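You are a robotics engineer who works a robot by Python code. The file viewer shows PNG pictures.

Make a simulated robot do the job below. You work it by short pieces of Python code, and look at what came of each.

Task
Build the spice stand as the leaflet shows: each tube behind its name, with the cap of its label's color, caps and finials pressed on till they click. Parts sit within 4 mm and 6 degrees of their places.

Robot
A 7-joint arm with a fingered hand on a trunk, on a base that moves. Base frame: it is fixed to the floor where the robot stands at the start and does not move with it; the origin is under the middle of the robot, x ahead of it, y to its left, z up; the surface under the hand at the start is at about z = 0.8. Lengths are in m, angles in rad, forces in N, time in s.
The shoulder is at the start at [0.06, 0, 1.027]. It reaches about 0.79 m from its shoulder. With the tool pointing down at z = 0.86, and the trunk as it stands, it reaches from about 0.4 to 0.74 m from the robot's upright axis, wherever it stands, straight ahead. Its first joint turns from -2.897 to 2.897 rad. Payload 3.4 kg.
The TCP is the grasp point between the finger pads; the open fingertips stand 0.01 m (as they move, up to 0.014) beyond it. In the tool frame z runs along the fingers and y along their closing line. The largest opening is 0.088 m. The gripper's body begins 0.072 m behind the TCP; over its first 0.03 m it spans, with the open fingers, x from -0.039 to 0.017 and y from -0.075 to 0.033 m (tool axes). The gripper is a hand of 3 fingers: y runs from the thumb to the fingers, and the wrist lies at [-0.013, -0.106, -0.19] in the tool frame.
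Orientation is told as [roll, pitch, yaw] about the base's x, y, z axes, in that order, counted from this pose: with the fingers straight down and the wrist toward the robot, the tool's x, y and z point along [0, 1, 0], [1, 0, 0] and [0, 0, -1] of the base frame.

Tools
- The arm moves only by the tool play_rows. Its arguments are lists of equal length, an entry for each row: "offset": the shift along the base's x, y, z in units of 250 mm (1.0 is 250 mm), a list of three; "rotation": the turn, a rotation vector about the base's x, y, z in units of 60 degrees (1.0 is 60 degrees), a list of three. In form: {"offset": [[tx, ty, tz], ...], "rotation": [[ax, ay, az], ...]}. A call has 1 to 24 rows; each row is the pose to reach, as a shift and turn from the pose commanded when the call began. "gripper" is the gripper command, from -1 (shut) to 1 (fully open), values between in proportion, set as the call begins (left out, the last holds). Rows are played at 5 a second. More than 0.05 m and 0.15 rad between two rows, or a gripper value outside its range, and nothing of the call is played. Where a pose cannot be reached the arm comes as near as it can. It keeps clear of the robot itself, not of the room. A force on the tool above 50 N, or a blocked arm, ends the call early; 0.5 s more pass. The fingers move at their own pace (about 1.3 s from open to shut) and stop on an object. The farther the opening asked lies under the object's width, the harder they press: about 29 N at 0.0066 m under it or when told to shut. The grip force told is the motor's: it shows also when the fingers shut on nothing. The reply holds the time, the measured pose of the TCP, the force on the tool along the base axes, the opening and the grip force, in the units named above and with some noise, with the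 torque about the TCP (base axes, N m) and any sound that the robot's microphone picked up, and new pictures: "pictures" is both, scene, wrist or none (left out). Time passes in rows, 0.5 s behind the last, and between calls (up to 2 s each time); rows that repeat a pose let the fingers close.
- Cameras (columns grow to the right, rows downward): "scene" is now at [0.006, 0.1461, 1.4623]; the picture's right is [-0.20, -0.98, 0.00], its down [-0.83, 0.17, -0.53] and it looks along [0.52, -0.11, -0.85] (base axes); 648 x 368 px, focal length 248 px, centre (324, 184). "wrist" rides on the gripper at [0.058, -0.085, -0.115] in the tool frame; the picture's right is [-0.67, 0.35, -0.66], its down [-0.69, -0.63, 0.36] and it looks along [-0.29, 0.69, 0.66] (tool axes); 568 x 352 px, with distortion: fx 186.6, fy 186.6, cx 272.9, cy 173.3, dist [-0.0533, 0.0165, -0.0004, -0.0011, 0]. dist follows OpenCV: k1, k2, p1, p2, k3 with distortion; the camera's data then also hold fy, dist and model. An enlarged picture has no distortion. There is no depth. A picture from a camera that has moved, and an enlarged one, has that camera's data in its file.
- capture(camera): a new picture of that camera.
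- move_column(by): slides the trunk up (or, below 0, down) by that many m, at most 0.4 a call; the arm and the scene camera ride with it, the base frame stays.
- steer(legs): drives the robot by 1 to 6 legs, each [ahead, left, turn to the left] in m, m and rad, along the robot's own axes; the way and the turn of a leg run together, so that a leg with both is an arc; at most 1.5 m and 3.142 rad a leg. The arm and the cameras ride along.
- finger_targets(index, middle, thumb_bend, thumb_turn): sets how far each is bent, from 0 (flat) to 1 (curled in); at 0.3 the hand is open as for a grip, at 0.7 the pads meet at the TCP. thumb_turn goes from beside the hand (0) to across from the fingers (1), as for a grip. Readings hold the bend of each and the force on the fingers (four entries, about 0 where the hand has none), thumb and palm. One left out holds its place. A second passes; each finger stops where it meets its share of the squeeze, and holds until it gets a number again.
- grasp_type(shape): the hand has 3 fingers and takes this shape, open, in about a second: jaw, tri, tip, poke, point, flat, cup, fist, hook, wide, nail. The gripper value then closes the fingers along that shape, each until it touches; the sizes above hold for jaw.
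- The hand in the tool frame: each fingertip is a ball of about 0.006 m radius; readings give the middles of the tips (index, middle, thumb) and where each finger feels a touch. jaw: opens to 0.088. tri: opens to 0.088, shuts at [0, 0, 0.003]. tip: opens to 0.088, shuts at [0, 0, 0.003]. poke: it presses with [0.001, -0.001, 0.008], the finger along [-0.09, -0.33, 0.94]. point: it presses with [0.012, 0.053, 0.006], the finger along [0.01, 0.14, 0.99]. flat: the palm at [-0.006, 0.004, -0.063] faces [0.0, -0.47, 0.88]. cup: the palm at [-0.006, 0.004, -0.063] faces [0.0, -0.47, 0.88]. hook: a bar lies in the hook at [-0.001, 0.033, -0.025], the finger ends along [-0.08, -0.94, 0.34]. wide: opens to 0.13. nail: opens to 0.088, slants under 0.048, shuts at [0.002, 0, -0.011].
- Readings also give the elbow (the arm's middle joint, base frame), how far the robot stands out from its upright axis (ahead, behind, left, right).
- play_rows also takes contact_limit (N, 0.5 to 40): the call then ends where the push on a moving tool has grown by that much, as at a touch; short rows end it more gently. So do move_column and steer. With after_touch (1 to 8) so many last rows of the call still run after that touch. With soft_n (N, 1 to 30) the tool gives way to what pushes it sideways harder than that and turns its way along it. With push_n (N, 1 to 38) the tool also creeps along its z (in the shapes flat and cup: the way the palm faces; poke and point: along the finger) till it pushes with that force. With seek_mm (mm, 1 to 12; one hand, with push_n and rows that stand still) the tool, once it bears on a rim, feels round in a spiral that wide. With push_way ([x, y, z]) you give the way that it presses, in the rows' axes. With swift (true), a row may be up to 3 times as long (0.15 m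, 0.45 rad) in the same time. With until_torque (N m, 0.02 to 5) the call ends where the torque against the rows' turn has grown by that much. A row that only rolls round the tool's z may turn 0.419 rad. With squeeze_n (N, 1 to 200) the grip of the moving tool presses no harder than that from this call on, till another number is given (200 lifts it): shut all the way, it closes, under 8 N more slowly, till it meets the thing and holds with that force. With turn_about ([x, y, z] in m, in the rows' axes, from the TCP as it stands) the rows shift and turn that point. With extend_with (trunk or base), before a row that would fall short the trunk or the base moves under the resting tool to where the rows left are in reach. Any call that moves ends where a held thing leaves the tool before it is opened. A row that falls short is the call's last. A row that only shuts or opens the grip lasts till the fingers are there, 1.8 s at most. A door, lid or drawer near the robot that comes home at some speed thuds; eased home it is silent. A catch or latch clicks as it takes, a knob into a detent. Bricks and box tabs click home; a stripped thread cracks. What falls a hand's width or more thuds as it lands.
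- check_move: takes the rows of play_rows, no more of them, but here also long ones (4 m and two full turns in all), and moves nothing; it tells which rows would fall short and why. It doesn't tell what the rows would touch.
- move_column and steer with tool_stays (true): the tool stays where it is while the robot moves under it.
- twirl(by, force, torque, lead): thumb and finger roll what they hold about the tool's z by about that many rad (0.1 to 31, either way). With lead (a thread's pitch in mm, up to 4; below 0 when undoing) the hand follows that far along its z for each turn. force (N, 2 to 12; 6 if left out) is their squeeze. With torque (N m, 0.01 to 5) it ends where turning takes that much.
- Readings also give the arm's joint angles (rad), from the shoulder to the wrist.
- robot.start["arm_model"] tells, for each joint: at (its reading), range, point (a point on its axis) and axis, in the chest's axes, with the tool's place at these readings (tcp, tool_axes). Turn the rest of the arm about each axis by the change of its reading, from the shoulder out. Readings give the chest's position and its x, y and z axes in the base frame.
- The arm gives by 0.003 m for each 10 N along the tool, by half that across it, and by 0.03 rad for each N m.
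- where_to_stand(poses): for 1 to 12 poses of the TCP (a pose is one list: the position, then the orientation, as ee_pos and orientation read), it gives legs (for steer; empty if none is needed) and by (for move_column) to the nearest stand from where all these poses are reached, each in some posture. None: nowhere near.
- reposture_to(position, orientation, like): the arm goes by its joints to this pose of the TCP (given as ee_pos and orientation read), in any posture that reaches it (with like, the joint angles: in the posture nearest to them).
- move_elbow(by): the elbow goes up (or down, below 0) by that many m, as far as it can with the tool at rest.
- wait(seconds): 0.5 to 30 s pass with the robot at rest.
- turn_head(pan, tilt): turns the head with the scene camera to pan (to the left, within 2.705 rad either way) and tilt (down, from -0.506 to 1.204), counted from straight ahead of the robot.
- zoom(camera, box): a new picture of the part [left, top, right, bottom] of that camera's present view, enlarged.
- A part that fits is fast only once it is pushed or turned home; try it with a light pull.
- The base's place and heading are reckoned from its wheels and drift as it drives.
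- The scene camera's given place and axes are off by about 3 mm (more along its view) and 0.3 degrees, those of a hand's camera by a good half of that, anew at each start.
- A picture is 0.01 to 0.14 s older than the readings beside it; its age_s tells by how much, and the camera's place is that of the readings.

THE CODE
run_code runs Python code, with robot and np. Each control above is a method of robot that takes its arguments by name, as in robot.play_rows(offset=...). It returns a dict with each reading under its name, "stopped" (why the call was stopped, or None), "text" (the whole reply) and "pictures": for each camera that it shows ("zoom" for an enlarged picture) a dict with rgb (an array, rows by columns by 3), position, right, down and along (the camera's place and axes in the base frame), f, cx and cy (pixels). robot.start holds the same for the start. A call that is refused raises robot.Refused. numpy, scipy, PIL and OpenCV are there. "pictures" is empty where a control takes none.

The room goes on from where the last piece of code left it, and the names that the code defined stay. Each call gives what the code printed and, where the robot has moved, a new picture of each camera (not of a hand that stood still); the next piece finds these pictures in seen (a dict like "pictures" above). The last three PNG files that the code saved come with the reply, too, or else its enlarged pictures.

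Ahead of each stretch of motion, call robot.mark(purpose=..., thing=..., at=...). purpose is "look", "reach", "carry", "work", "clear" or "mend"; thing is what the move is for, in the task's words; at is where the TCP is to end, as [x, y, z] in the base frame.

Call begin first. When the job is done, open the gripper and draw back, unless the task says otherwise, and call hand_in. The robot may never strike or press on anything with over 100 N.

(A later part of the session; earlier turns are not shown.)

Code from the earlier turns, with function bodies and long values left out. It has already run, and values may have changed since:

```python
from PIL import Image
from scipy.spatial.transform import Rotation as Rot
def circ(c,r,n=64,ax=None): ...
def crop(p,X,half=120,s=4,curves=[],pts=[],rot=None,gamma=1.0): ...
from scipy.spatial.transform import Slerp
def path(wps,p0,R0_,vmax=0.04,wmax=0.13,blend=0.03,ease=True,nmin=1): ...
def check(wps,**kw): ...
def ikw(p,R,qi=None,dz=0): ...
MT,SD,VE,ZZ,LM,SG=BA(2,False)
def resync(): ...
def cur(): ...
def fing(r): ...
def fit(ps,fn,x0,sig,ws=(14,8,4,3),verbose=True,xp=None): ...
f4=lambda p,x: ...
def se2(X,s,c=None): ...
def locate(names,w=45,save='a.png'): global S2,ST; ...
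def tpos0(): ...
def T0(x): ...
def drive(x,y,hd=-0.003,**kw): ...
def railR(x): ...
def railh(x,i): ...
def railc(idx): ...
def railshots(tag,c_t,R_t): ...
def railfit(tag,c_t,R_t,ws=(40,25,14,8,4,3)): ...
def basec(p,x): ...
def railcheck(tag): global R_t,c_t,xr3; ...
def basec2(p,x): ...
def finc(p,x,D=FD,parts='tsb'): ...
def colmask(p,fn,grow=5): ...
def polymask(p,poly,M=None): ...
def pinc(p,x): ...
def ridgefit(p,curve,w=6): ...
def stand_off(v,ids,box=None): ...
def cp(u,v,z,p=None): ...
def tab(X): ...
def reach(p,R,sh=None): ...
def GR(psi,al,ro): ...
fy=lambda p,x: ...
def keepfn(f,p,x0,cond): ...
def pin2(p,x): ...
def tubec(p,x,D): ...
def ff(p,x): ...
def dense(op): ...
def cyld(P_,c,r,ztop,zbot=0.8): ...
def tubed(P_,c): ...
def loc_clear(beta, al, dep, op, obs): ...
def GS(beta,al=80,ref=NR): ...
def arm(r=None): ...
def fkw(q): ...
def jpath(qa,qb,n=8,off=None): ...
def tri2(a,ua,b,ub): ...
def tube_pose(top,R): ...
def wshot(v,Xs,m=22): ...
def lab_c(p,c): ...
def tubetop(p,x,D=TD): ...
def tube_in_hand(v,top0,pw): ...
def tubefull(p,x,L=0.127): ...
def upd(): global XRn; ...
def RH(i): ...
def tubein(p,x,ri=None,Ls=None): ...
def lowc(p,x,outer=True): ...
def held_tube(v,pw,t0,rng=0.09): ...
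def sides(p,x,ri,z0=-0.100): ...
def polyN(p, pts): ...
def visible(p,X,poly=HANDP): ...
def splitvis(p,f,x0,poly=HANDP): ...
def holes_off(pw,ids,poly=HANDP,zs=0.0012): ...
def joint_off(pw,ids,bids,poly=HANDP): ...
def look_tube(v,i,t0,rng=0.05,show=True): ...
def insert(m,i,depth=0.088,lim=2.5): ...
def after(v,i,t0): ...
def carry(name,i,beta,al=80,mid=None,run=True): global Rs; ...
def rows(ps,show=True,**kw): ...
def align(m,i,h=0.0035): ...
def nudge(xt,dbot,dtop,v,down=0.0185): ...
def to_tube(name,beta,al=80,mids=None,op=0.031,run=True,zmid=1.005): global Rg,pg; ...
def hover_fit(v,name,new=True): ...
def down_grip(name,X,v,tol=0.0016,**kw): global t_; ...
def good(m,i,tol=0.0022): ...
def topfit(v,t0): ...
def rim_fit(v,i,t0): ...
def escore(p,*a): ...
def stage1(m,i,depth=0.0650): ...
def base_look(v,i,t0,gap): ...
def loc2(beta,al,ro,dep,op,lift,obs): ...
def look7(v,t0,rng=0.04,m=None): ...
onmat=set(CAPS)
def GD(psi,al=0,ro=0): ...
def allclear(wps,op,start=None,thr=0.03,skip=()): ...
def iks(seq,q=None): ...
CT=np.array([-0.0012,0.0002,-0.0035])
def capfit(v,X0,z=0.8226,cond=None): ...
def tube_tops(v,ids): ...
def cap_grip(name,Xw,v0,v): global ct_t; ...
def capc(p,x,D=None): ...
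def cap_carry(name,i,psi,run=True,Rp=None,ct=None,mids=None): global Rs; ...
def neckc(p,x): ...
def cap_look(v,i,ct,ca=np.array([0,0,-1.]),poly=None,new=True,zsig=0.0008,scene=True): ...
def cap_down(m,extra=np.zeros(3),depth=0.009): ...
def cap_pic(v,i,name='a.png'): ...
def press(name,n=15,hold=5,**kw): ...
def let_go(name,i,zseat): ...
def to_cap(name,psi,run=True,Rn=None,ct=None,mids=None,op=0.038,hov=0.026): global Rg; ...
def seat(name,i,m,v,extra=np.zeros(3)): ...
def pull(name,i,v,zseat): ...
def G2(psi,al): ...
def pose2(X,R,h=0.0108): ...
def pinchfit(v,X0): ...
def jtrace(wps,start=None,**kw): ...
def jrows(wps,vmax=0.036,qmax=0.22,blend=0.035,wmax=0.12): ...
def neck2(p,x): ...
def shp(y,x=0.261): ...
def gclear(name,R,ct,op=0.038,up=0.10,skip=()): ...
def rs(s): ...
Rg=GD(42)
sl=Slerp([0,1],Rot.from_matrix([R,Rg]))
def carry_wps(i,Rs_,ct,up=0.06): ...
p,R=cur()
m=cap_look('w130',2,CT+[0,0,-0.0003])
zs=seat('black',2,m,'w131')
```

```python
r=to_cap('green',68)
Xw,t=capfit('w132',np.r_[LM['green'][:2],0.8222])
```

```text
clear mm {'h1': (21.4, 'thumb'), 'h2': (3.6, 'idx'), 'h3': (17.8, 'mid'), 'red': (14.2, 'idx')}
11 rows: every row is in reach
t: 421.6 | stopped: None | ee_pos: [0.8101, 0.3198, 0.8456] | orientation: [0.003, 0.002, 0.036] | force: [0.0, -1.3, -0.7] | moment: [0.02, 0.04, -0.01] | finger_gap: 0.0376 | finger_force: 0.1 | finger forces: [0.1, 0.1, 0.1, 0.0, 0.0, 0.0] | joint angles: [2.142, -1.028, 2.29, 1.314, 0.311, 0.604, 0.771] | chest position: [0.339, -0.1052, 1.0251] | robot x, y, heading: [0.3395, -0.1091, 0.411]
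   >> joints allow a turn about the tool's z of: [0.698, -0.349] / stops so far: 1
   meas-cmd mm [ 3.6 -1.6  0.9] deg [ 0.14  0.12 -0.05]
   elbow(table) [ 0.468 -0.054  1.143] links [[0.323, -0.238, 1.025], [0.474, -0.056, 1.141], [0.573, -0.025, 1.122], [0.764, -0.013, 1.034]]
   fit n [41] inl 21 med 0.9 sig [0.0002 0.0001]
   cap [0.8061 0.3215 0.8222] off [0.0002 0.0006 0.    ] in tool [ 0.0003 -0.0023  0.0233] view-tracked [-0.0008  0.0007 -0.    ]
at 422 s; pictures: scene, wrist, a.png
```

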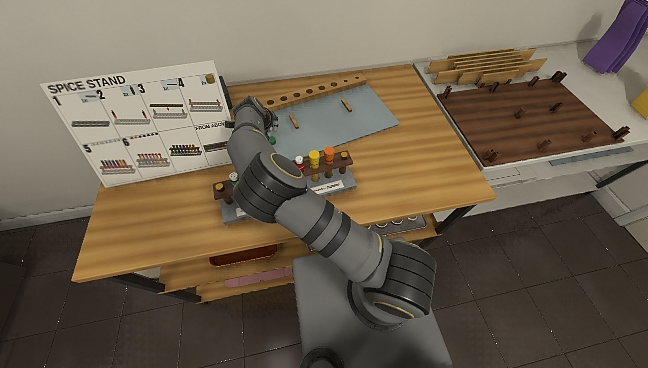

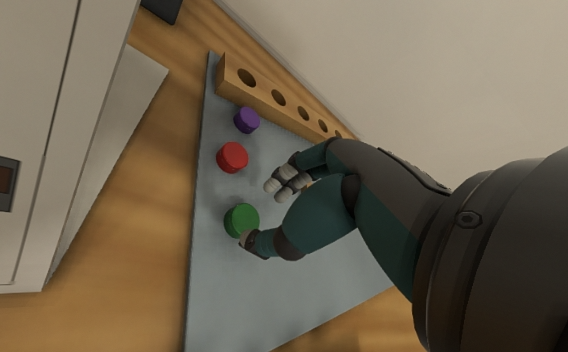

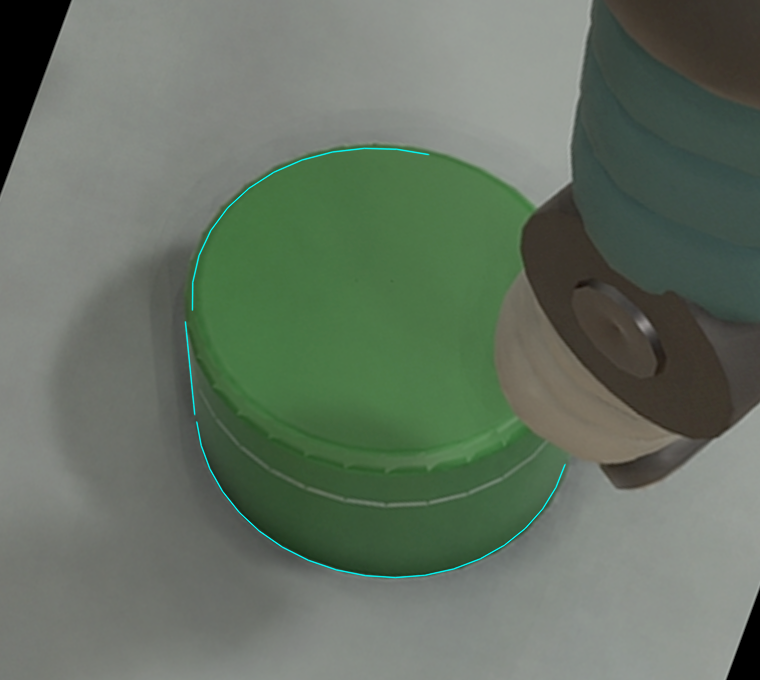

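```python
u=LM['cumin']-LM['paprika'];u[2]=0;u/=np.linalg.norm(u);n_=np.array([-u[1],u[0],0]);o_=np.r_[LM['paprika'][:2],0]
pw=wshot('w132b',[LM['red']-n_*0.02-[0,0,0.02],LM['purple'],o_+[0,0,0.832]-u*0.03,o_+u*0.08+[0,0,0.832]],22)
CAPX={}
for n in ('red','purple'):
    X0=np.r_[LM[n][:2],0.8222];f=lambda p,x:capc(p,np.r_[x,0.8222])[:4]
    x=fit([pw],f,X0[:2],[.003,.003],ws=(8,6,4,3));CAPX[n]=np.r_[x,0.8222];print(n,CAPX[n]-X0)
def rackc(p,x):
    s=np.linspace(-0.02,0.045,20)[:,None];return [o_+u*s+n_*x[0]+[0,0,x[1]]]
cs=rackc(pw,[-0.025,0.832])+rackc(pw,[-0.025,0.8073])+rackc(pw,[0.025,0.832])+[circ(o_+[0,0,0.832],0.0135)]
Image.fromarray(crop(pw,CAPX['purple'],(280,280),2,gamma=0.7,curves=cs+capc(pw,CAPX['red'])+capc(pw,CAPX['purple']))).save('a.png')
print('purple to hole row',(CAPX['purple']-o_)@n_,'along',(CAPX['purple']-o_)@u,'rack dir',np.degrees(np.arctan2(*(tab(o_+u)-tab(o_))[1::-1])))
```

```text
fit n [79] inl 50 med 0.97 sig [0.0001 0.0001]
red [0.0006 0.0009 0.    ]
   fit n [79] inl 55 med 0.67 sig [0.0002 0.0001]
purple [0.0014 0.0014 0.    ]
purple to hole row -0.04826700861634394 along 0.009273001764098713 rack dir -77.66213152877907
at 422 s; pictures: a.png
```

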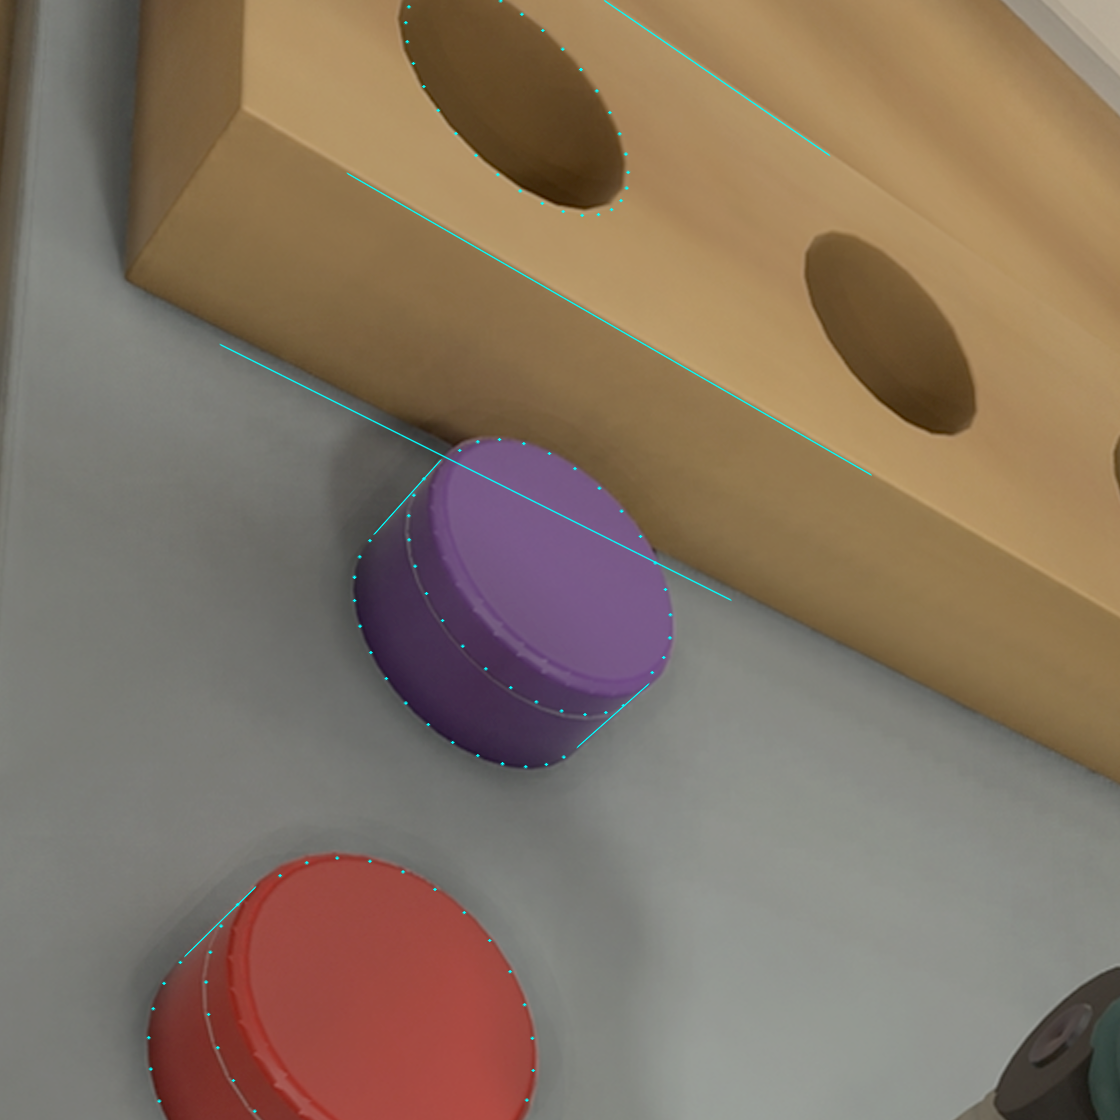

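```python
def rack2(p,x):
    s=np.r_[np.linspace(-0.024,-0.012,8)][:,None];s2=np.linspace(0.045,0.08,12)[:,None]
    return rackc(p,x)+[o_+u*s+n_*x[0]+[0,0,0.8073],o_+u*s2+n_*x[0]+[0,0,0.8073]]
xr=fit([pw],rack2,[-0.0235,0.831],[.003,.003],ws=(10,6,4));print(xr,'gap',-(CAPX['purple']-o_)@n_+xr[0]-0.0145)
out=cap_grip('green',Xw,'w132','w133');arm()
```

```text
fit n [40] inl 40 med 0.13 sig [0.0002 0.0002]
[-0.0232  0.831 ] gap 0.010565340777477636
t: 423.4 | stopped: None | ee_pos: [0.8039, 0.3228, 0.8197] | orientation: [0.003, 0.0, 0.036] | force: [-0.4, -0.7, -0.2] | moment: [0.01, 0.01, 0.0] | finger_gap: 0.0376 | finger_force: 0.1 | finger forces: [0.0, 0.1, 0.1, 0.0, 0.0, 0.0] | joint angles: [2.135, -1.08, 2.3, 1.321, 0.33, 0.559, 0.794] | chest position: [0.339, -0.1052, 1.0251] | robot x, y, heading: [0.3395, -0.1091, 0.411]
   >> joints allow a turn about the tool's z of: [0.698, -0.349] / stops so far: 1
   meas-cmd mm [-2.6  0.5  0.3] deg [ 0.18  0.03 -0.08]
   tips [[0.0052, 0.024, 0.0028], [-0.0103, 0.0243, 0.0041], [0.0002, -0.0258, 0.0029]] bend [0.53, 0.52, 0.54, 1.0]
   fit n [35] inl 33 med 0.39 sig [0.0002 0.0001]
   cap [0.8054 0.3206 0.8222] off [-0.0008 -0.0009  0.    ] in tool [-0.0018  0.0021 -0.0038] view-tracked [-0.0017 -0.     -0.0005]
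t: 425.0 | stopped: None | ee_pos: [0.8039, 0.3228, 0.8198] | orientation: [0.003, 0.0, 0.036] | force: [-0.8, 0.3, -0.4] | moment: [0.01, 0.0, -0.01] | finger_gap: 0.0213 | finger_force: 9.8 | finger forces: [5.3, 5.2, 0.0, 0.0, 10.4, 0.0] | joint angles: [2.135, -1.08, 2.3, 1.321, 0.33, 0.559, 0.794] | chest position: [0.339, -0.1052, 1.0251] | robot x, y, heading: [0.3395, -0.1091, 0.411]
   >> mean force: [0.15, 0.03, 0.04] / touch: [[0.0032, 0.013, 0.0027], [-0.0095, 0.0125, 0.0036], [0.0005, -0.014, 0.0024]] / joints allow a turn about the tool's z of: [0.698, -0.349] / stops so far: 1
   meas-cmd mm [-1.4  0.2  0.2] deg [ 0.08  0.01 -0.03]
   tips [[0.0047, 0.0173, 0.0032], [-0.0104, 0.0163, 0.0043], [0.001, -0.018, 0.0018]] bend [0.61, 0.6, 0.59, 1.0]
   elbow(table) [ 0.47  -0.049  1.129] links [[0.323, -0.238, 1.025], [0.476, -0.05, 1.128], [0.573, -0.02, 1.104], [0.761, -0.01, 1.008]]
at 425 s; pictures: scene, wrist, a.png
```

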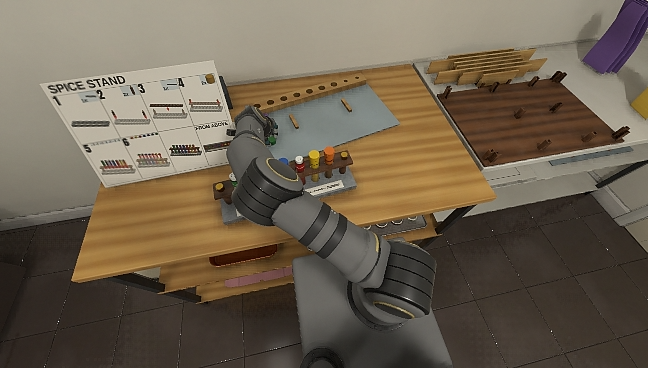

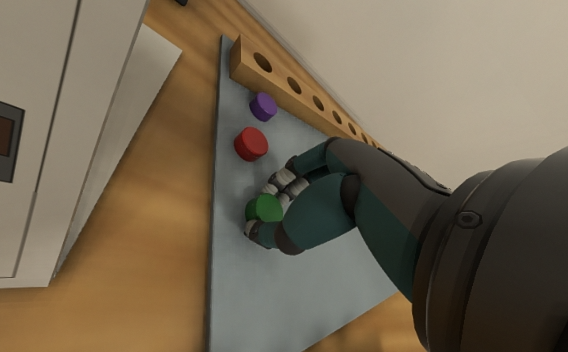

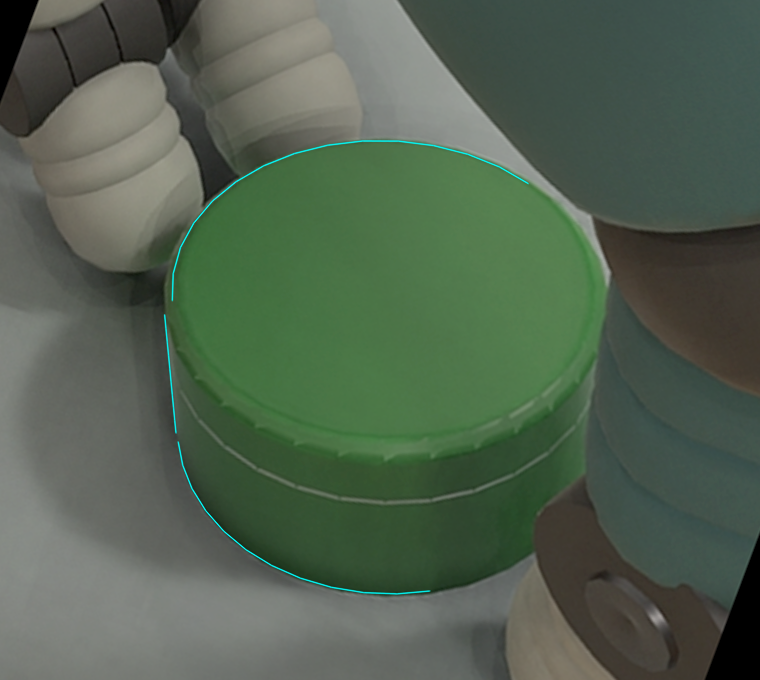

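```python
onmat.discard('green');resync()
wps=carry_wps(1,GD(78),CT);ph=wps[-1][0]
allclear(wps+[(ph-[0,0,0.026],GD(78))],0.038,skip=['h1'],thr=0.04);o=jtrace(wps,vmax=0.036,wmax=0.12,blend=0.035)
r=cap_carry('green',1,78)
m=cap_look('w134',1,CT+[0,0,-0.0003])
```

```text
clear mm {'h2': (14.4, 'mid'), 'red': (15.4, 'idx'), 'finhL': (35.2, 'thumb')}
[[ 2.12 -1.03  2.3   1.33  0.29  0.59  0.8 ]
 [ 2.12 -0.95  2.3   1.33  0.23  0.64  0.81]
 [ 2.06 -0.85  2.3   1.41  0.14  0.66  0.85]
 [ 1.98 -0.74  2.31  1.5   0.03  0.66  0.91]
 [ 1.9  -0.63  2.32  1.57 -0.09  0.69  0.99]
 [ 1.82 -0.53  2.33  1.63 -0.2   0.73  1.07]
 [ 1.75 -0.44  2.34  1.67 -0.3   0.79  1.14]
 [ 1.66 -0.36  2.35  1.72 -0.39  0.83  1.23]
 [ 1.57 -0.3   2.37  1.79 -0.47  0.86  1.33]
 [ 1.53 -0.29  2.38  1.83 -0.5   0.86  1.39]
 [ 1.52 -0.3   2.38  1.84 -0.5   0.84  1.41]]
max step [0.09 0.11 0.02 0.09 0.12 0.06 0.1 ]
   clear mm {'h1': (17.5, 'idx'), 'h2': (18.9, 'mid'), 'red': (17.2, 'idx')}
11 rows: every row is in reach
t: 427.8 | stopped: None | ee_pos: [0.5763, 0.3255, 0.9626] | orientation: [-0.004, -0.005, 0.213] | force: [0.0, 0.0, -1.4] | moment: [0.01, 0.03, -0.01] | finger_gap: 0.0216 | finger_force: 9.9 | finger forces: [5.0, 4.5, 0.0, 0.0, 9.3, 0.1] | joint angles: [1.169, -0.55, 1.873, 1.843, -0.049, 0.764, 1.075] | chest position: [0.3385, -0.1054, 1.0249] | robot x, y, heading: [0.3395, -0.1091, 0.411]
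   >> touch: [[0.004, 0.0118, 0.0033], [-0.008, 0.013, 0.004], [0.0002, -0.0145, 0.0019]] / joints allow a turn about the tool's z of: [1.571, -0.698] / stops so far: 1
   meas-cmd mm [ 0.5  0.9 -0.4] deg [-0.19 -0.37  0.12]
   tips [[0.0053, 0.0153, 0.0032], [-0.0093, 0.0155, 0.0044], [0.0002, -0.0181, 0.0019]] bend [0.62, 0.6, 0.59, 1.0]
   elbow(table) [ 0.295 -0.091  1.244] links [[0.323, -0.238, 1.025], [0.298, -0.092, 1.242], [0.379, -0.026, 1.231], [0.55, 0.069, 1.151]]
   fit n [63] inl 60 med 0.2 sig [0.0006 0.0002 0.0007 0.0148 0.012 ]
   fit n [80] inl 48 med 0.82 sig [0.0001 0.0001 0.0001]
   cap tilt [ 0.3 -1.8] in tool [-0.0021  0.0003 -0.005 ] [-0.0369  0.0044 -0.9993] | tube off [0.0003 0.0019 0.0004] | cap bottom - neck top [ 0.0007 -0.0013  0.0157]
at 428 s; pictures: scene, wrist, a.png
```

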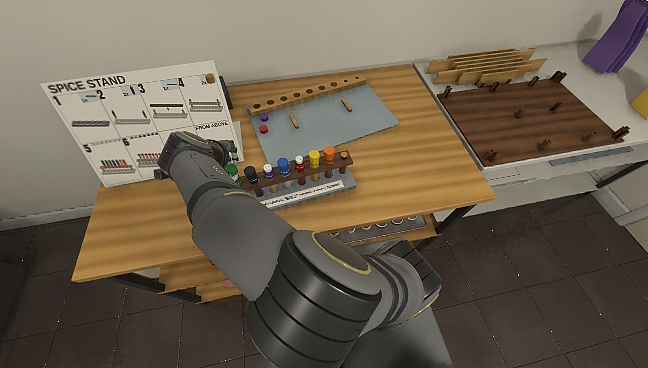

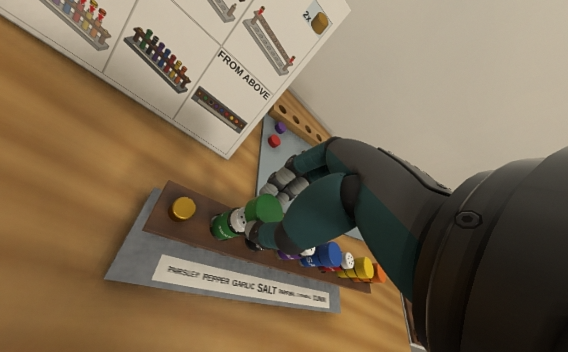

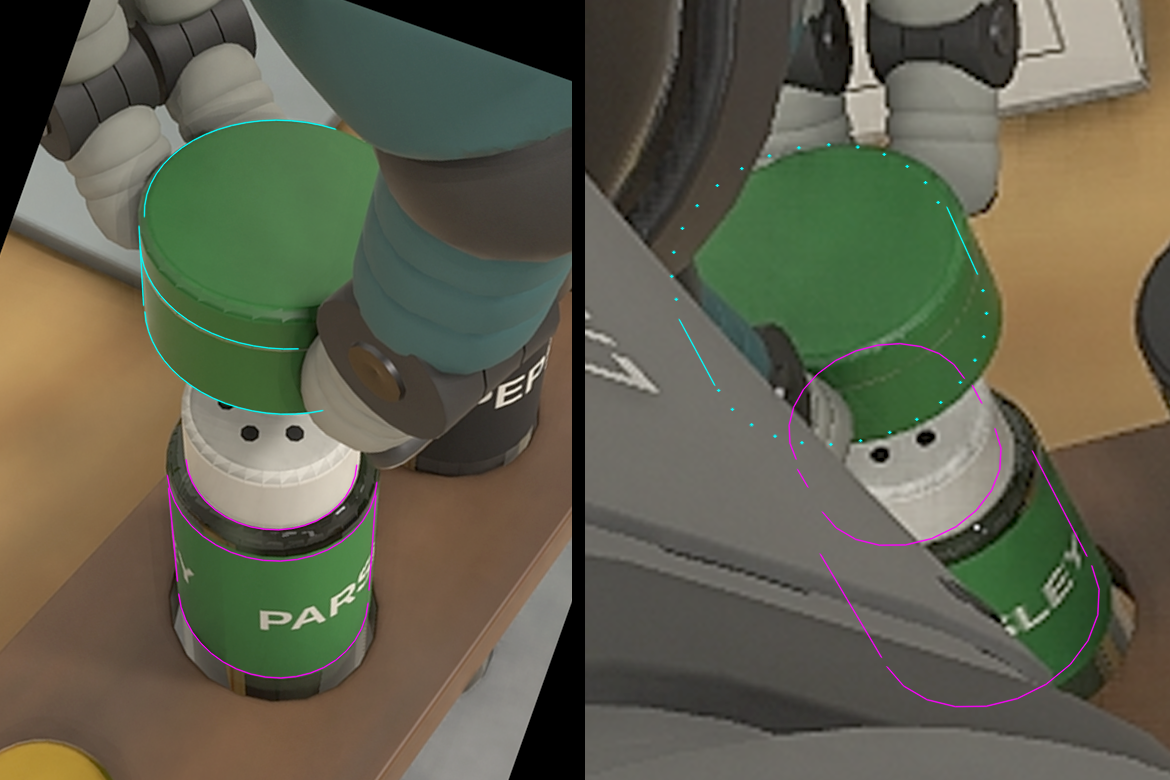

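```python
zs=seat('green',1,m,'w135');print(zs)
```

```text
t: 429.7 | stopped: None | ee_pos: [0.5769, 0.3254, 0.9393] | orientation: [-0.034, -0.005, 0.214] | force: [0.2, 0.2, 2.2] | moment: [-0.02, 0.0, 0.01] | finger_gap: 0.0214 | finger_force: 10.4 | finger forces: [5.0, 4.1, 0.0, 0.0, 9.0, 0.0] | joint angles: [1.216, -0.609, 1.929, 1.848, -0.016, 0.735, 1.073] | chest position: [0.3384, -0.1055, 1.0249] | robot x, y, heading: [0.3395, -0.1091, 0.411]
   >> touch: [[0.0042, 0.0117, 0.0036], [-0.0081, 0.0118, 0.004], [-0.0005, -0.0147, 0.0025]] / joints allow a turn about the tool's z of: [1.571, -0.873] / stops so far: 1
   meas-cmd mm [ 1.  -1.1  0.8] deg [ 0.06 -0.21  0.08]
   tips [[0.0053, 0.0153, 0.0032], [-0.0093, 0.0155, 0.0044], [0.0014, -0.0187, 0.0035]] bend [0.62, 0.6, 0.6, 1.0]
   cap bottom below neck top mm 8.7
t: 431.3 | stopped: None | ee_pos: [0.5762, 0.3258, 0.9345] | orientation: [-0.032, -0.008, 0.217] | force: [0.7, 0.6, 13.8] | moment: [0.01, -0.05, -0.01] | finger_gap: 0.0233 | finger_force: 14.3 | finger forces: [7.3, 7.3, 0.0, 0.0, 14.6, 0.0] | joint angles: [1.223, -0.62, 1.936, 1.854, -0.009, 0.717, 1.075] | chest position: [0.3385, -0.1072, 1.0253] | robot x, y, heading: [0.3395, -0.1091, 0.411]
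   >> mean force: [0.18, 0.37, 8.84] / touch: [[0.0039, 0.0114, 0.0018], [-0.009, 0.0123, 0.0025], [0.0011, -0.0143, 0.0024]] / joints allow a turn about the tool's z of: [1.745, -0.698] / heard: snap / stops so far: 1
   meas-cmd mm [ 0.1 -0.6 -4.1] deg [ 0.17 -0.38  0.2 ]
   tips [[0.005, 0.0148, 0.0015], [-0.0096, 0.0161, 0.0029], [0.0019, -0.018, 0.0025]] bend [0.63, 0.62, 0.58, 1.0]
t: 432.5 | stopped: None | ee_pos: [0.5775, 0.3257, 0.9434] | orientation: [-0.034, -0.005, 0.216] | force: [0.0, -0.5, -1.2] | moment: [-0.03, -0.05, -0.01] | finger_gap: 0.0208 | finger_force: 9.8 | finger forces: [4.5, 4.9, 0.1, 0.0, 8.9, 0.0] | joint angles: [1.206, -0.602, 1.913, 1.848, -0.017, 0.744, 1.066] | chest position: [0.3385, -0.1063, 1.0247] | robot x, y, heading: [0.3395, -0.1091, 0.411]
   >> touch: [[0.0044, 0.0116, 0.0033], [-0.0084, 0.0136, 0.004], [-0.0001, -0.0144, 0.0024]] / joints allow a turn about the tool's z of: [1.571, -0.873] / stops so far: 1
   lifted 5.1
0.9377956254582289
at 433 s; pictures: scene, wrist, b.png, a.png
```

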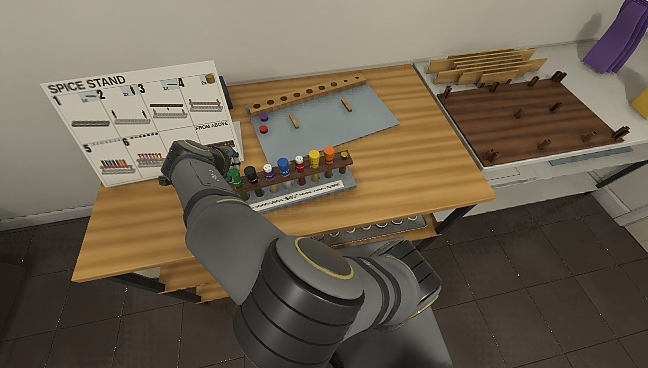

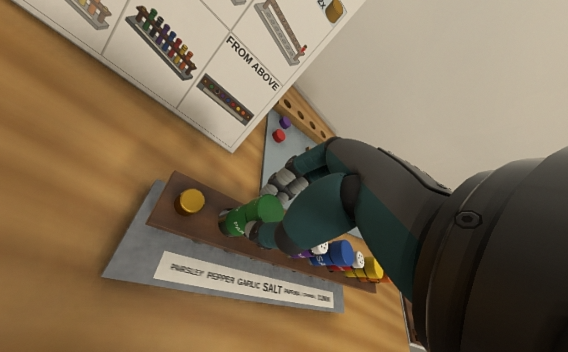

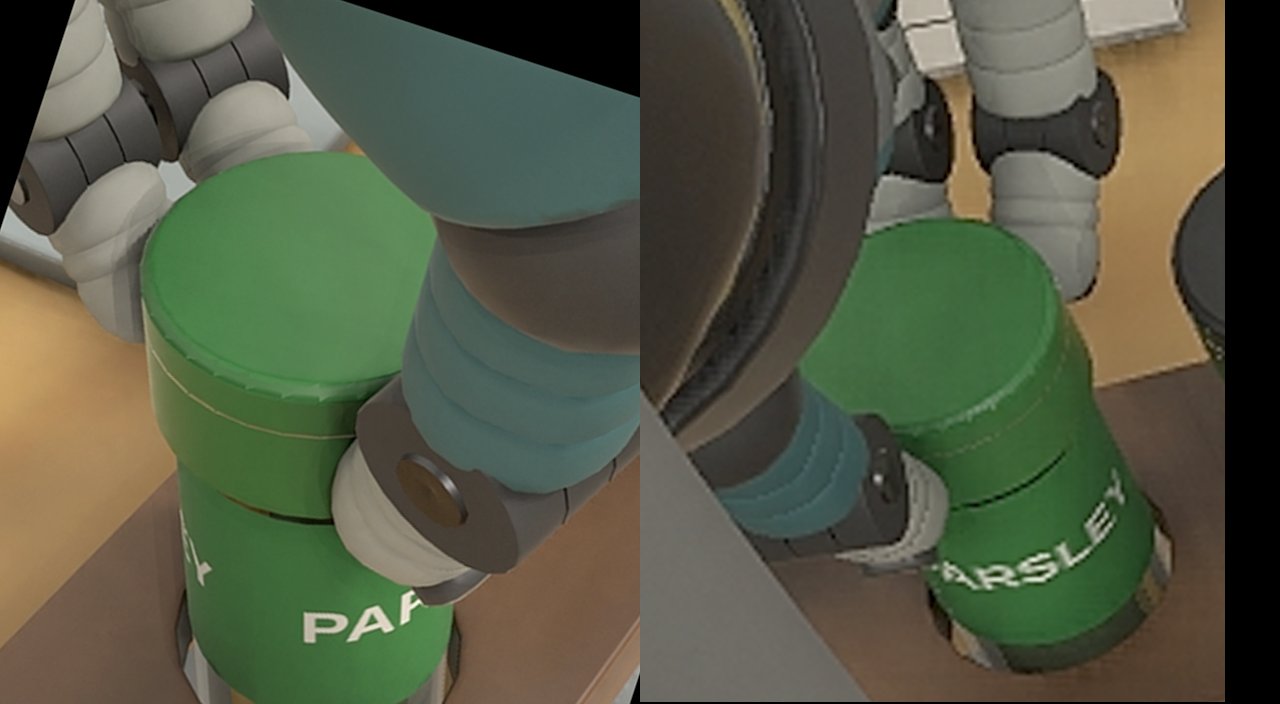

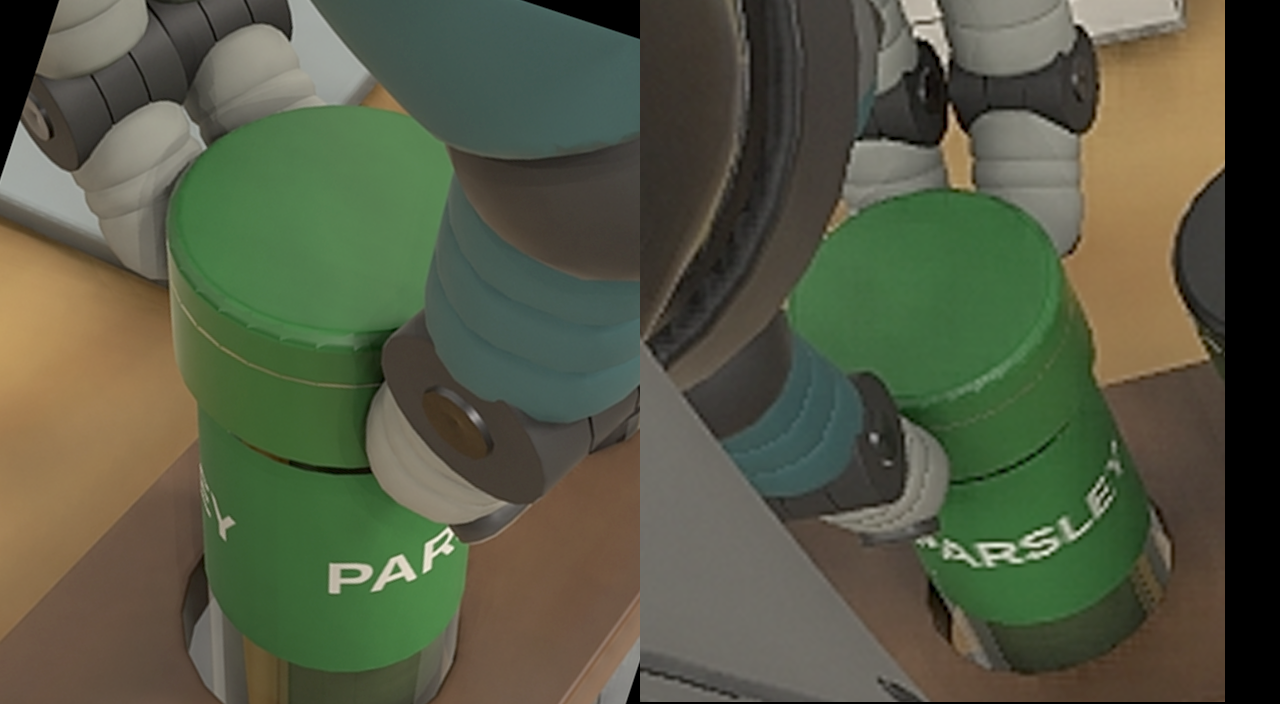

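```python
r=let_go('green',1,zs)
for n in CAPX: LM[n]=np.r_[CAPX[n][:2],0.823]
print(tab(LM['red']),tab(LM['purple']))
for psi in (60,70,80,90,100,115,125,135,145):
    print(psi,end=' ');pg=gclear('red',GD(psi),CT);q,e,er,P_=ikw(pg,GD(psi));print('      ',round(reach(pg,GD(psi)),3),q.round(2),round(e,4))
for psi in (115,130):
    r=to_cap('red',psi,run=False)
```

```text
t: 434.7 | stopped: None | ee_pos: [0.5752, 0.3245, 0.9365] | orientation: [-0.034, -0.005, 0.216] | force: [0.8, 0.2, 0.7] | moment: [-0.01, -0.01, 0.02] | finger_gap: 0.0384 | finger_force: 0.0 | finger forces: [0.1, 0.0, 0.0, 0.0, 0.1, 0.0] | joint angles: [1.21, -0.613, 1.922, 1.857, -0.01, 0.73, 1.07] | chest position: [0.3385, -0.1064, 1.0247] | robot x, y, heading: [0.3395, -0.1091, 0.411]
   >> mean force: [0.02, 0.07, -0.04] / joints allow a turn about the tool's z of: [1.571, -0.698] / stops so far: 1
   meas-cmd mm [-1.4 -0.6 -0.8] deg [-0.03  0.   -0.07]
   tips [[0.005, 0.0251, 0.0038], [-0.0084, 0.0253, 0.0037], [0.0002, -0.0263, 0.0039]] bend [0.53, 0.53, 0.53, 1.0]
[ 0.9216 -0.0147  0.823 ] [ 0.9814 -0.0214  0.823 ]
60    clear mm {'purple': (3.7, 'idx'), 'leaflet': (-11.9, 'cam')}
       0.567 [ 2.37 -1.47  2.02  0.55  0.6   1.01  0.98] 0.0001
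70    clear mm {'purple': (1.7, 'idx'), 'leaflet': (0.3, 'cam')}
       0.554 [ 2.27 -1.45  1.91  0.77  0.86  0.87  0.65] 0.0
80    clear mm {'purple': (2.0, 'idx'), 'leaflet': (14.5, 'cam')}
       0.543 [ 2.23 -1.43  1.92  0.9   1.04  0.77  0.32] 0.0
90    clear mm {'purple': (1.0, 'mid')}
       0.536 [ 2.23 -1.41  1.92  0.98  1.25  0.74 -0.02] 0.0
100    clear mm {'purple': (-0.1, 'mid')}
       0.533 [ 2.24 -1.4   1.91  1.01  1.45  0.76 -0.34] 0.0
115    clear mm {'purple': (3.3, 'mid')}
       0.535 [ 2.3  -1.43  1.87  0.99 -1.43 -0.88  2.41] 0.0
125    clear mm {'purple': (8.0, 'mid')}
       0.541 [ 2.36 -1.44  1.87  0.93 -1.35 -0.96  2.21] 0.0
135    clear mm {'purple': (14.0, 'mid')}
       0.551 [ 2.44 -1.46  1.87  0.83 -1.29 -1.06  2.06] 0.0
145    clear mm {'purple': (20.4, 'mid')}
       0.563 [ 2.57 -1.47  1.95  0.65 -1.34 -1.12  1.96] 0.0001
   clear mm {'h1': (4.2, 'idx'), 'h2': (13.9, 'mid'), 'purple': (3.3, 'mid'), 'leaflet': (29.8, 'idx'), 'rack': (27.9, 'mid')}
13 rows: every row is in reach
   clear mm {'h1': (4.2, 'idx'), 'h2': (13.9, 'mid'), 'purple': (10.9, 'mid'), 'leaflet': (23.3, 'idx'), 'rack': (28.7, 'mid')}
15 rows: every row is in reach
at 435 s; pictures: scene, wrist
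```

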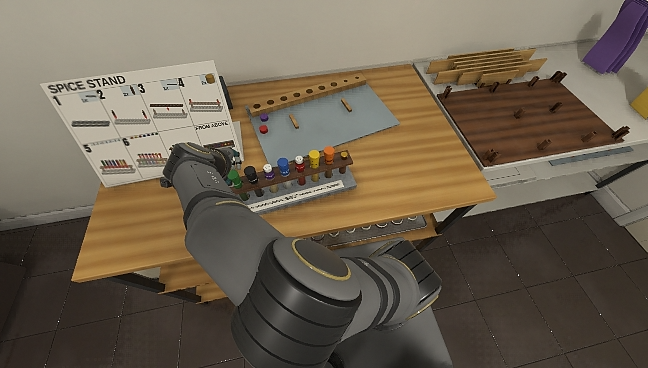

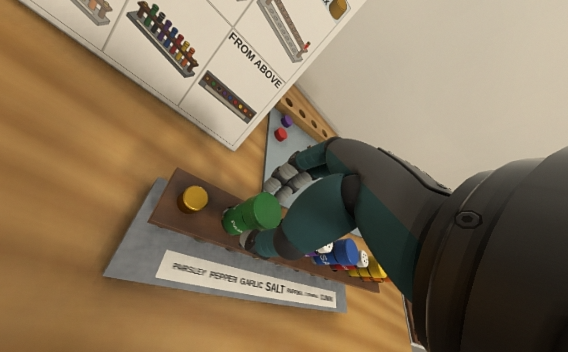

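```python
am=robot.start['arm_model'];print([j['range'] for j in (am['joints'] if isinstance(am,dict) and 'joints' in am else am)] if True else 0)
Rg=GD(125);pg=np.r_[LM['red'][:2],0.8222]-Rg@CT;p,R=cur();sl=Slerp([0,1],Rot.from_matrix([R,Rg]))
wps=[(p+[0,0,0.04],R),(T0([0.76,0.0,0.985]),sl(0.7).as_matrix()),(pg+[0,0,0.085],Rg),(pg+[0,0,0.026],Rg)]
allclear(wps+[(pg,Rg)],0.038,skip=['red'],thr=0.04);r=check(wps+[(pg,Rg)])
q=None
for a,b in path(wps+[(pg,Rg)],p,R,vmax=0.025,wmax=0.08,ease=False):
    q,e,er,P_=ikw(a,b,q);print(q.round(2),round(e,4),tab(P_[3]).round(3),tab(P_[4]).round(3),tab(P_[5]).round(3))
```

```text
Traceback (most recent call last):
  File "code218", line 1, in <module>
    am=robot.start['arm_model'];print([j['range'] for j in (am['joints'] if isinstance(am,dict) and 'joints' in am else am)] if True else 0)
                                       ~^^^^^^^^^
TypeError: string indices must be integers, not 'str'
at 435 s; pictures: none, as the robot has not moved
```

```python
print(am['range'] if 'range' in am else am.keys())
Rg=GD(125);pg=np.r_[LM['red'][:2],0.8222]-Rg@CT;p,R=cur();sl=Slerp([0,1],Rot.from_matrix([R,Rg]))
wps=[(p+[0,0,0.04],R),(T0([0.76,0.0,0.985]),sl(0.7).as_matrix()),(pg+[0,0,0.085],Rg),(pg+[0,0,0.026],Rg)]
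allclear(wps+[(pg,Rg)],0.038,skip=['red'],thr=0.04);r=check(wps+[(pg,Rg)]);print(r['text'])
q=None
for a,b in path(wps+[(pg,Rg)],p,R,vmax=0.025,wmax=0.08,ease=False):
    q,e,er,P_=ikw(a,b,q);print(q.round(2),round(e,4),tab(P_[3]).round(3),tab(P_[4]).round(3),tab(P_[5]).round(3))
```

```text
[[-2.86234, 2.86234], [-1.46608, 2.05949], [-2.56563, 2.56563], [0.03491, 2.56563], [-2.86234, 2.86234], [-2.00713, 2.00713], [-3.00197, 3.00197]]
   clear mm {'h1': (4.2, 'idx'), 'h2': (13.9, 'mid'), 'purple': (8.0, 'mid'), 'finhL': (37.7, 'thumb'), 'leaflet': (38.3, 'idx'), 'rack': (28.1, 'mid')}
14 rows: every row is in reach
every row is in reach
fingertips at the last pose, as now bent (base frame): [[0.858, 0.391, 0.816], [0.87, 0.384, 0.816], [0.837, 0.345, 0.816]]
[ 1.2  -0.54  1.92  1.82 -0.09  0.8   1.1 ] 0.0 [ 0.301 -0.092  1.242] [ 0.38  -0.024  1.231] [0.548 0.076 1.151]
[ 1.2  -0.49  1.92  1.8  -0.13  0.81  1.07] 0.0 [ 0.306 -0.103  1.25 ] [ 0.386 -0.035  1.242] [0.553 0.069 1.166]
[ 1.24 -0.46  1.92  1.82 -0.12  0.74  0.95] 0.0 [ 0.314 -0.11   1.254] [ 0.396 -0.045  1.246] [0.567 0.053 1.168]
[ 1.29 -0.44  1.91  1.83 -0.07  0.68  0.81] 0.0 [ 0.321 -0.114  1.256] [ 0.407 -0.054  1.248] [0.581 0.036 1.169]
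[ 1.34 -0.43  1.91  1.84  0.02  0.62  0.63] 0.0 [ 0.329 -0.116  1.257] [ 0.418 -0.061  1.249] [0.597 0.019 1.171]
[ 1.41 -0.43  1.91  1.83  0.16  0.58  0.4 ] 0.0 [ 0.336 -0.116  1.257] [ 0.429 -0.067  1.25 ] [0.613 0.002 1.172]
[ 1.48 -0.44  1.92  1.81  0.33  0.57  0.15] 0.0 [ 0.345 -0.114  1.255] [ 0.44  -0.071  1.249] [ 0.629 -0.015  1.173]
[ 1.56 -0.47  1.92  1.79  0.53  0.58 -0.11] 0.0 [ 0.355 -0.11   1.252] [ 0.453 -0.073  1.247] [ 0.647 -0.031  1.174]
[ 1.64 -0.52  1.92  1.75  0.73  0.62 -0.37] 0.0 [ 0.366 -0.102  1.245] [ 0.467 -0.072  1.241] [ 0.665 -0.046  1.173]
[ 1.74 -0.63  1.92  1.68  0.95  0.69 -0.55] 0.0 [ 0.383 -0.084  1.228] [ 0.486 -0.06   1.226] [ 0.688 -0.053  1.165]
[ 1.83 -0.75  1.91  1.61  1.12  0.76 -0.68] 0.0 [ 0.403 -0.069  1.208] [ 0.507 -0.05   1.208] [ 0.711 -0.058  1.154]
[ 1.92 -0.86  1.91  1.52  1.25  0.83 -0.77] 0.0 [ 0.425 -0.059  1.187] [ 0.529 -0.044  1.189] [ 0.734 -0.063  1.143]
[ 2.01 -0.96  1.91  1.41  1.36  0.89 -0.82] 0.0 [ 0.448 -0.056  1.166] [ 0.552 -0.042  1.17 ] [ 0.758 -0.068  1.132]
[ 2.11 -1.05  1.91  1.3   1.44  0.95 -0.85] 0.0 [ 0.47  -0.058  1.145] [ 0.574 -0.044  1.151] [ 0.782 -0.073  1.121]
[ 2.21 -1.14  1.9   1.16  1.51  1.   -0.86] 0.0 [ 0.494 -0.066  1.124] [ 0.597 -0.05   1.131] [ 0.806 -0.078  1.11 ]
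[ 2.32 -1.22  1.9   0.99  1.57  1.03 -0.84] 0.0 [ 0.517 -0.081  1.104] [ 0.62  -0.061  1.113] [ 0.829 -0.083  1.099]
[ 2.38 -1.28  1.9   0.91  1.61  1.03 -0.85] 0.0 [ 0.529 -0.089  1.088] [ 0.631 -0.067  1.096] [ 0.841 -0.085  1.081]
[ 2.37 -1.33  1.9   0.93  1.66  1.   -0.88] 0.0 [ 0.529 -0.085  1.077] [ 0.632 -0.064  1.079] [ 0.841 -0.085  1.057]
[ 2.36 -1.38  1.9   0.94  1.71  0.98 -0.91] 0.0 [ 0.53  -0.083  1.065] [ 0.633 -0.062  1.063] [ 0.841 -0.085  1.033]
[ 2.37 -1.43  1.9   0.93  1.76  0.95 -0.93] 0.0 [ 0.532 -0.082  1.052] [ 0.635 -0.061  1.045] [ 0.841 -0.085  1.008]
at 435 s; pictures: scene, wrist
```

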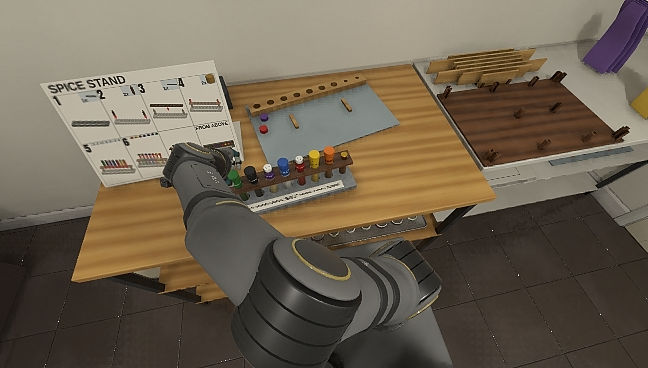

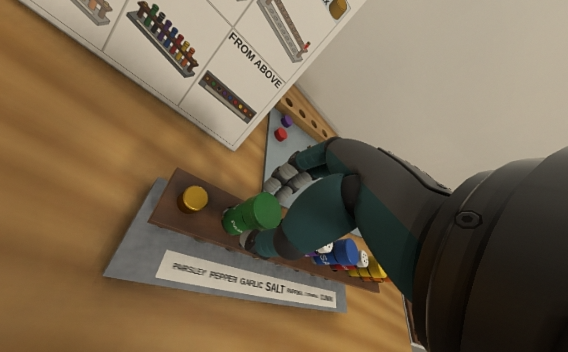

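```python
ps=jrows(wps);print(len(ps))
robot.mark(purpose='reach',thing='red cap',at=list(pg))
r=rows(ps);arm();fing(r)
Xw,t=capfit('w136',np.r_[LM['red'][:2],0.8222])
```

```text
17
t: 438.6 | stopped: None | ee_pos: [0.8489, 0.3664, 0.8446] | orientation: [-0.002, 0.006, 1.033] | force: [1.0, 0.3, -0.3] | moment: [-0.03, -0.01, 0.02] | finger_gap: 0.0385 | finger_force: 0.0 | finger forces: [0.1, 0.0, 0.1, 0.0, 0.0, 0.1] | joint angles: [2.461, -1.225, 2.238, 0.923, 1.381, 0.838, -0.899] | chest position: [0.3395, -0.1065, 1.026] | robot x, y, heading: [0.3395, -0.1091, 0.411]
   >> joints allow a turn about the tool's z of: [1.047, -0.349] / stops so far: 1
   meas-cmd mm [-0.2 -0.3  0.1] deg [-0.31  0.16  0.11]
   elbow(table) [ 0.537 -0.106  1.096] links [[0.323, -0.239, 1.026], [0.538, -0.104, 1.095], [0.64, -0.081, 1.09], [0.844, -0.088, 1.035]]
   tips [[0.005, 0.0251, 0.0038], [-0.0084, 0.0253, 0.0037], [0.0002, -0.0263, 0.0039]] bend [0.53, 0.53, 0.53, 1.0]
   fit n [40] inl 23 med 0.5 sig [0.0001 0.0001]
   cap [0.8489 0.3656 0.8222] off [-0.0013 -0.0001  0.    ] in tool [0.0001 0.0003 0.0228] view-tracked [-0.0001 -0.0006  0.0003]
at 439 s; pictures: scene, wrist, a.png
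```

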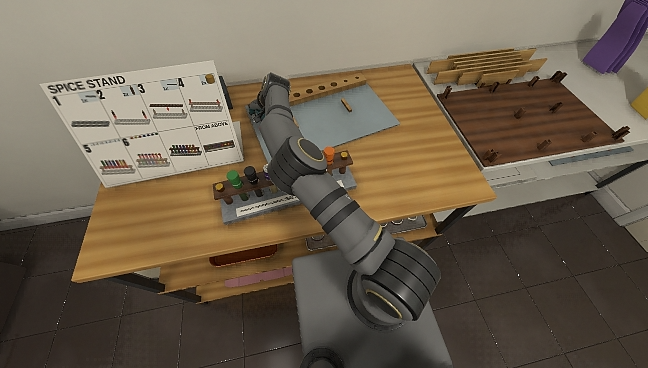

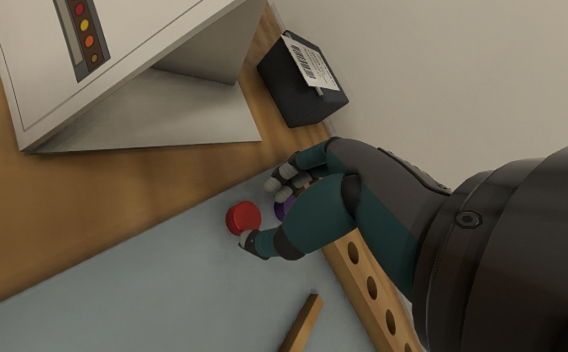

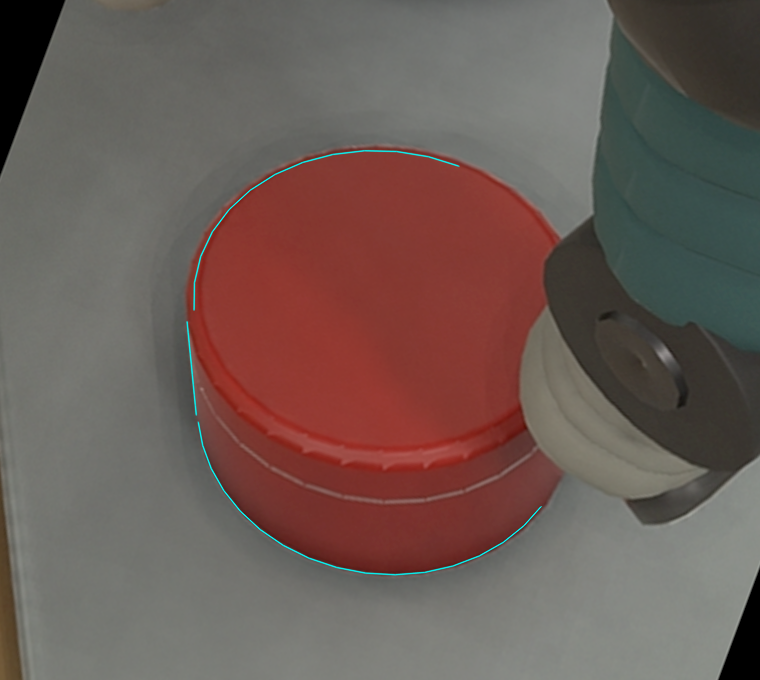

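```python
out=cap_grip('red',Xw,'w136','w137');arm()
onmat.discard('red');resync()
for psi in (85,96):
    wps=carry_wps(5,GD(psi),CT);ph=wps[-1][0]
    allclear(wps+[(ph-[0,0,0.026],GD(psi))],0.038,skip=['h5'],thr=0.04);r=check(wps+[(ph-[0,0,0.03],GD(psi))])
o=jtrace(wps,vmax=0.036,wmax=0.12,blend=0.035)
```

```text
t: 440.4 | stopped: None | ee_pos: [0.8496, 0.3664, 0.8191] | orientation: [-0.002, 0.006, 1.033] | force: [-0.6, 0.0, -0.8] | moment: [0.03, -0.01, -0.03] | finger_gap: 0.0385 | finger_force: 0.1 | finger forces: [0.1, 0.0, 0.0, 0.0, 0.0, 0.0] | joint angles: [2.473, -1.274, 2.262, 0.909, 1.408, 0.799, -0.923] | chest position: [0.3395, -0.1064, 1.026] | robot x, y, heading: [0.3395, -0.1091, 0.411]
   >> joints allow a turn about the tool's z of: [1.047, -0.349] / stops so far: 1
   meas-cmd mm [ 0.6  0.8 -0.2] deg [-0.3   0.14  0.05]
   tips [[0.005, 0.0251, 0.0038], [-0.0084, 0.0253, 0.0037], [0.0002, -0.0263, 0.0039]] bend [0.53, 0.53, 0.53, 1.0]
   fit n [34] inl 26 med 0.67 sig [0.0003 0.0002]
   cap [0.8486 0.3668 0.8222] off [-0.0003  0.0012  0.    ] in tool [-0.0007 -0.001  -0.004 ] view-tracked [-0.0002  0.0013 -0.0006]
t: 441.8 | stopped: None | ee_pos: [0.8497, 0.3666, 0.8195] | orientation: [-0.002, 0.004, 1.033] | force: [-0.3, 0.9, 0.9] | moment: [0.01, -0.01, 0.0] | finger_gap: 0.0223 | finger_force: 9.2 | finger forces: [6.5, 3.0, 0.1, 0.0, 9.1, 0.0] | joint angles: [2.473, -1.274, 2.262, 0.909, 1.408, 0.798, -0.923] | chest position: [0.3395, -0.1065, 1.026] | robot x, y, heading: [0.3395, -0.1091, 0.411]
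   >> mean force: [0.23, 0.21, 0.54] / touch: [[0.0055, 0.0143, 0.0042], [-0.0069, 0.0134, 0.0023], [0.0004, -0.0123, 0.0022]] / joints allow a turn about the tool's z of: [1.047, -0.349] / stops so far: 1
   meas-cmd mm [0.5 0.7 0.3] deg [-0.12  0.05  0.03]
   tips [[0.0061, 0.0165, 0.0033], [-0.0103, 0.0171, 0.0026], [-0.0001, -0.0171, 0.002]] bend [0.6, 0.6, 0.6, 1.0]
   elbow(table) [ 0.542 -0.101  1.084] links [[0.323, -0.239, 1.026], [0.542, -0.104, 1.082], [0.644, -0.081, 1.072], [0.845, -0.087, 1.009]]
   clear mm {'h4': (23.5, 'thumb'), 'h6': (17.3, 'mid'), 'purple': (9.5, 'mid'), 'rack': (28.7, 'mid')}
12 rows: every row is in reach
   clear mm {'h4': (25.0, 'idx'), 'h6': (22.4, 'mid'), 'purple': (9.5, 'mid'), 'rack': (28.7, 'mid')}
12 rows: every row is in reach
[[ 2.46 -1.23  2.26  0.93  1.36  0.81 -0.9 ]
 [ 2.45 -1.16  2.26  0.93  1.29  0.85 -0.85]
 [ 2.37 -1.02  2.27  1.14  1.24  0.81 -0.88]
 [ 2.28 -0.86  2.28  1.36  1.17  0.73 -0.88]
 [ 2.21 -0.7   2.28  1.54  1.06  0.65 -0.83]
 [ 2.14 -0.53  2.29  1.69  0.89  0.56 -0.71]
 [ 2.08 -0.36  2.29  1.82  0.64  0.49 -0.5 ]
 [ 2.01 -0.18  2.3   1.94  0.26  0.45 -0.17]
 [ 1.95  0.01  2.31  2.06 -0.18  0.45  0.26]
 [ 1.89  0.19  2.34  2.2  -0.62  0.51  0.71]
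 [ 1.87  0.28  2.35  2.29 -0.8   0.55  0.91]
 [ 1.87  0.27  2.35  2.31 -0.83  0.53  0.95]]
max step [0.09 0.19 0.03 0.22 0.45 0.09 0.44]
at 442 s; pictures: scene, wrist, a.png
```

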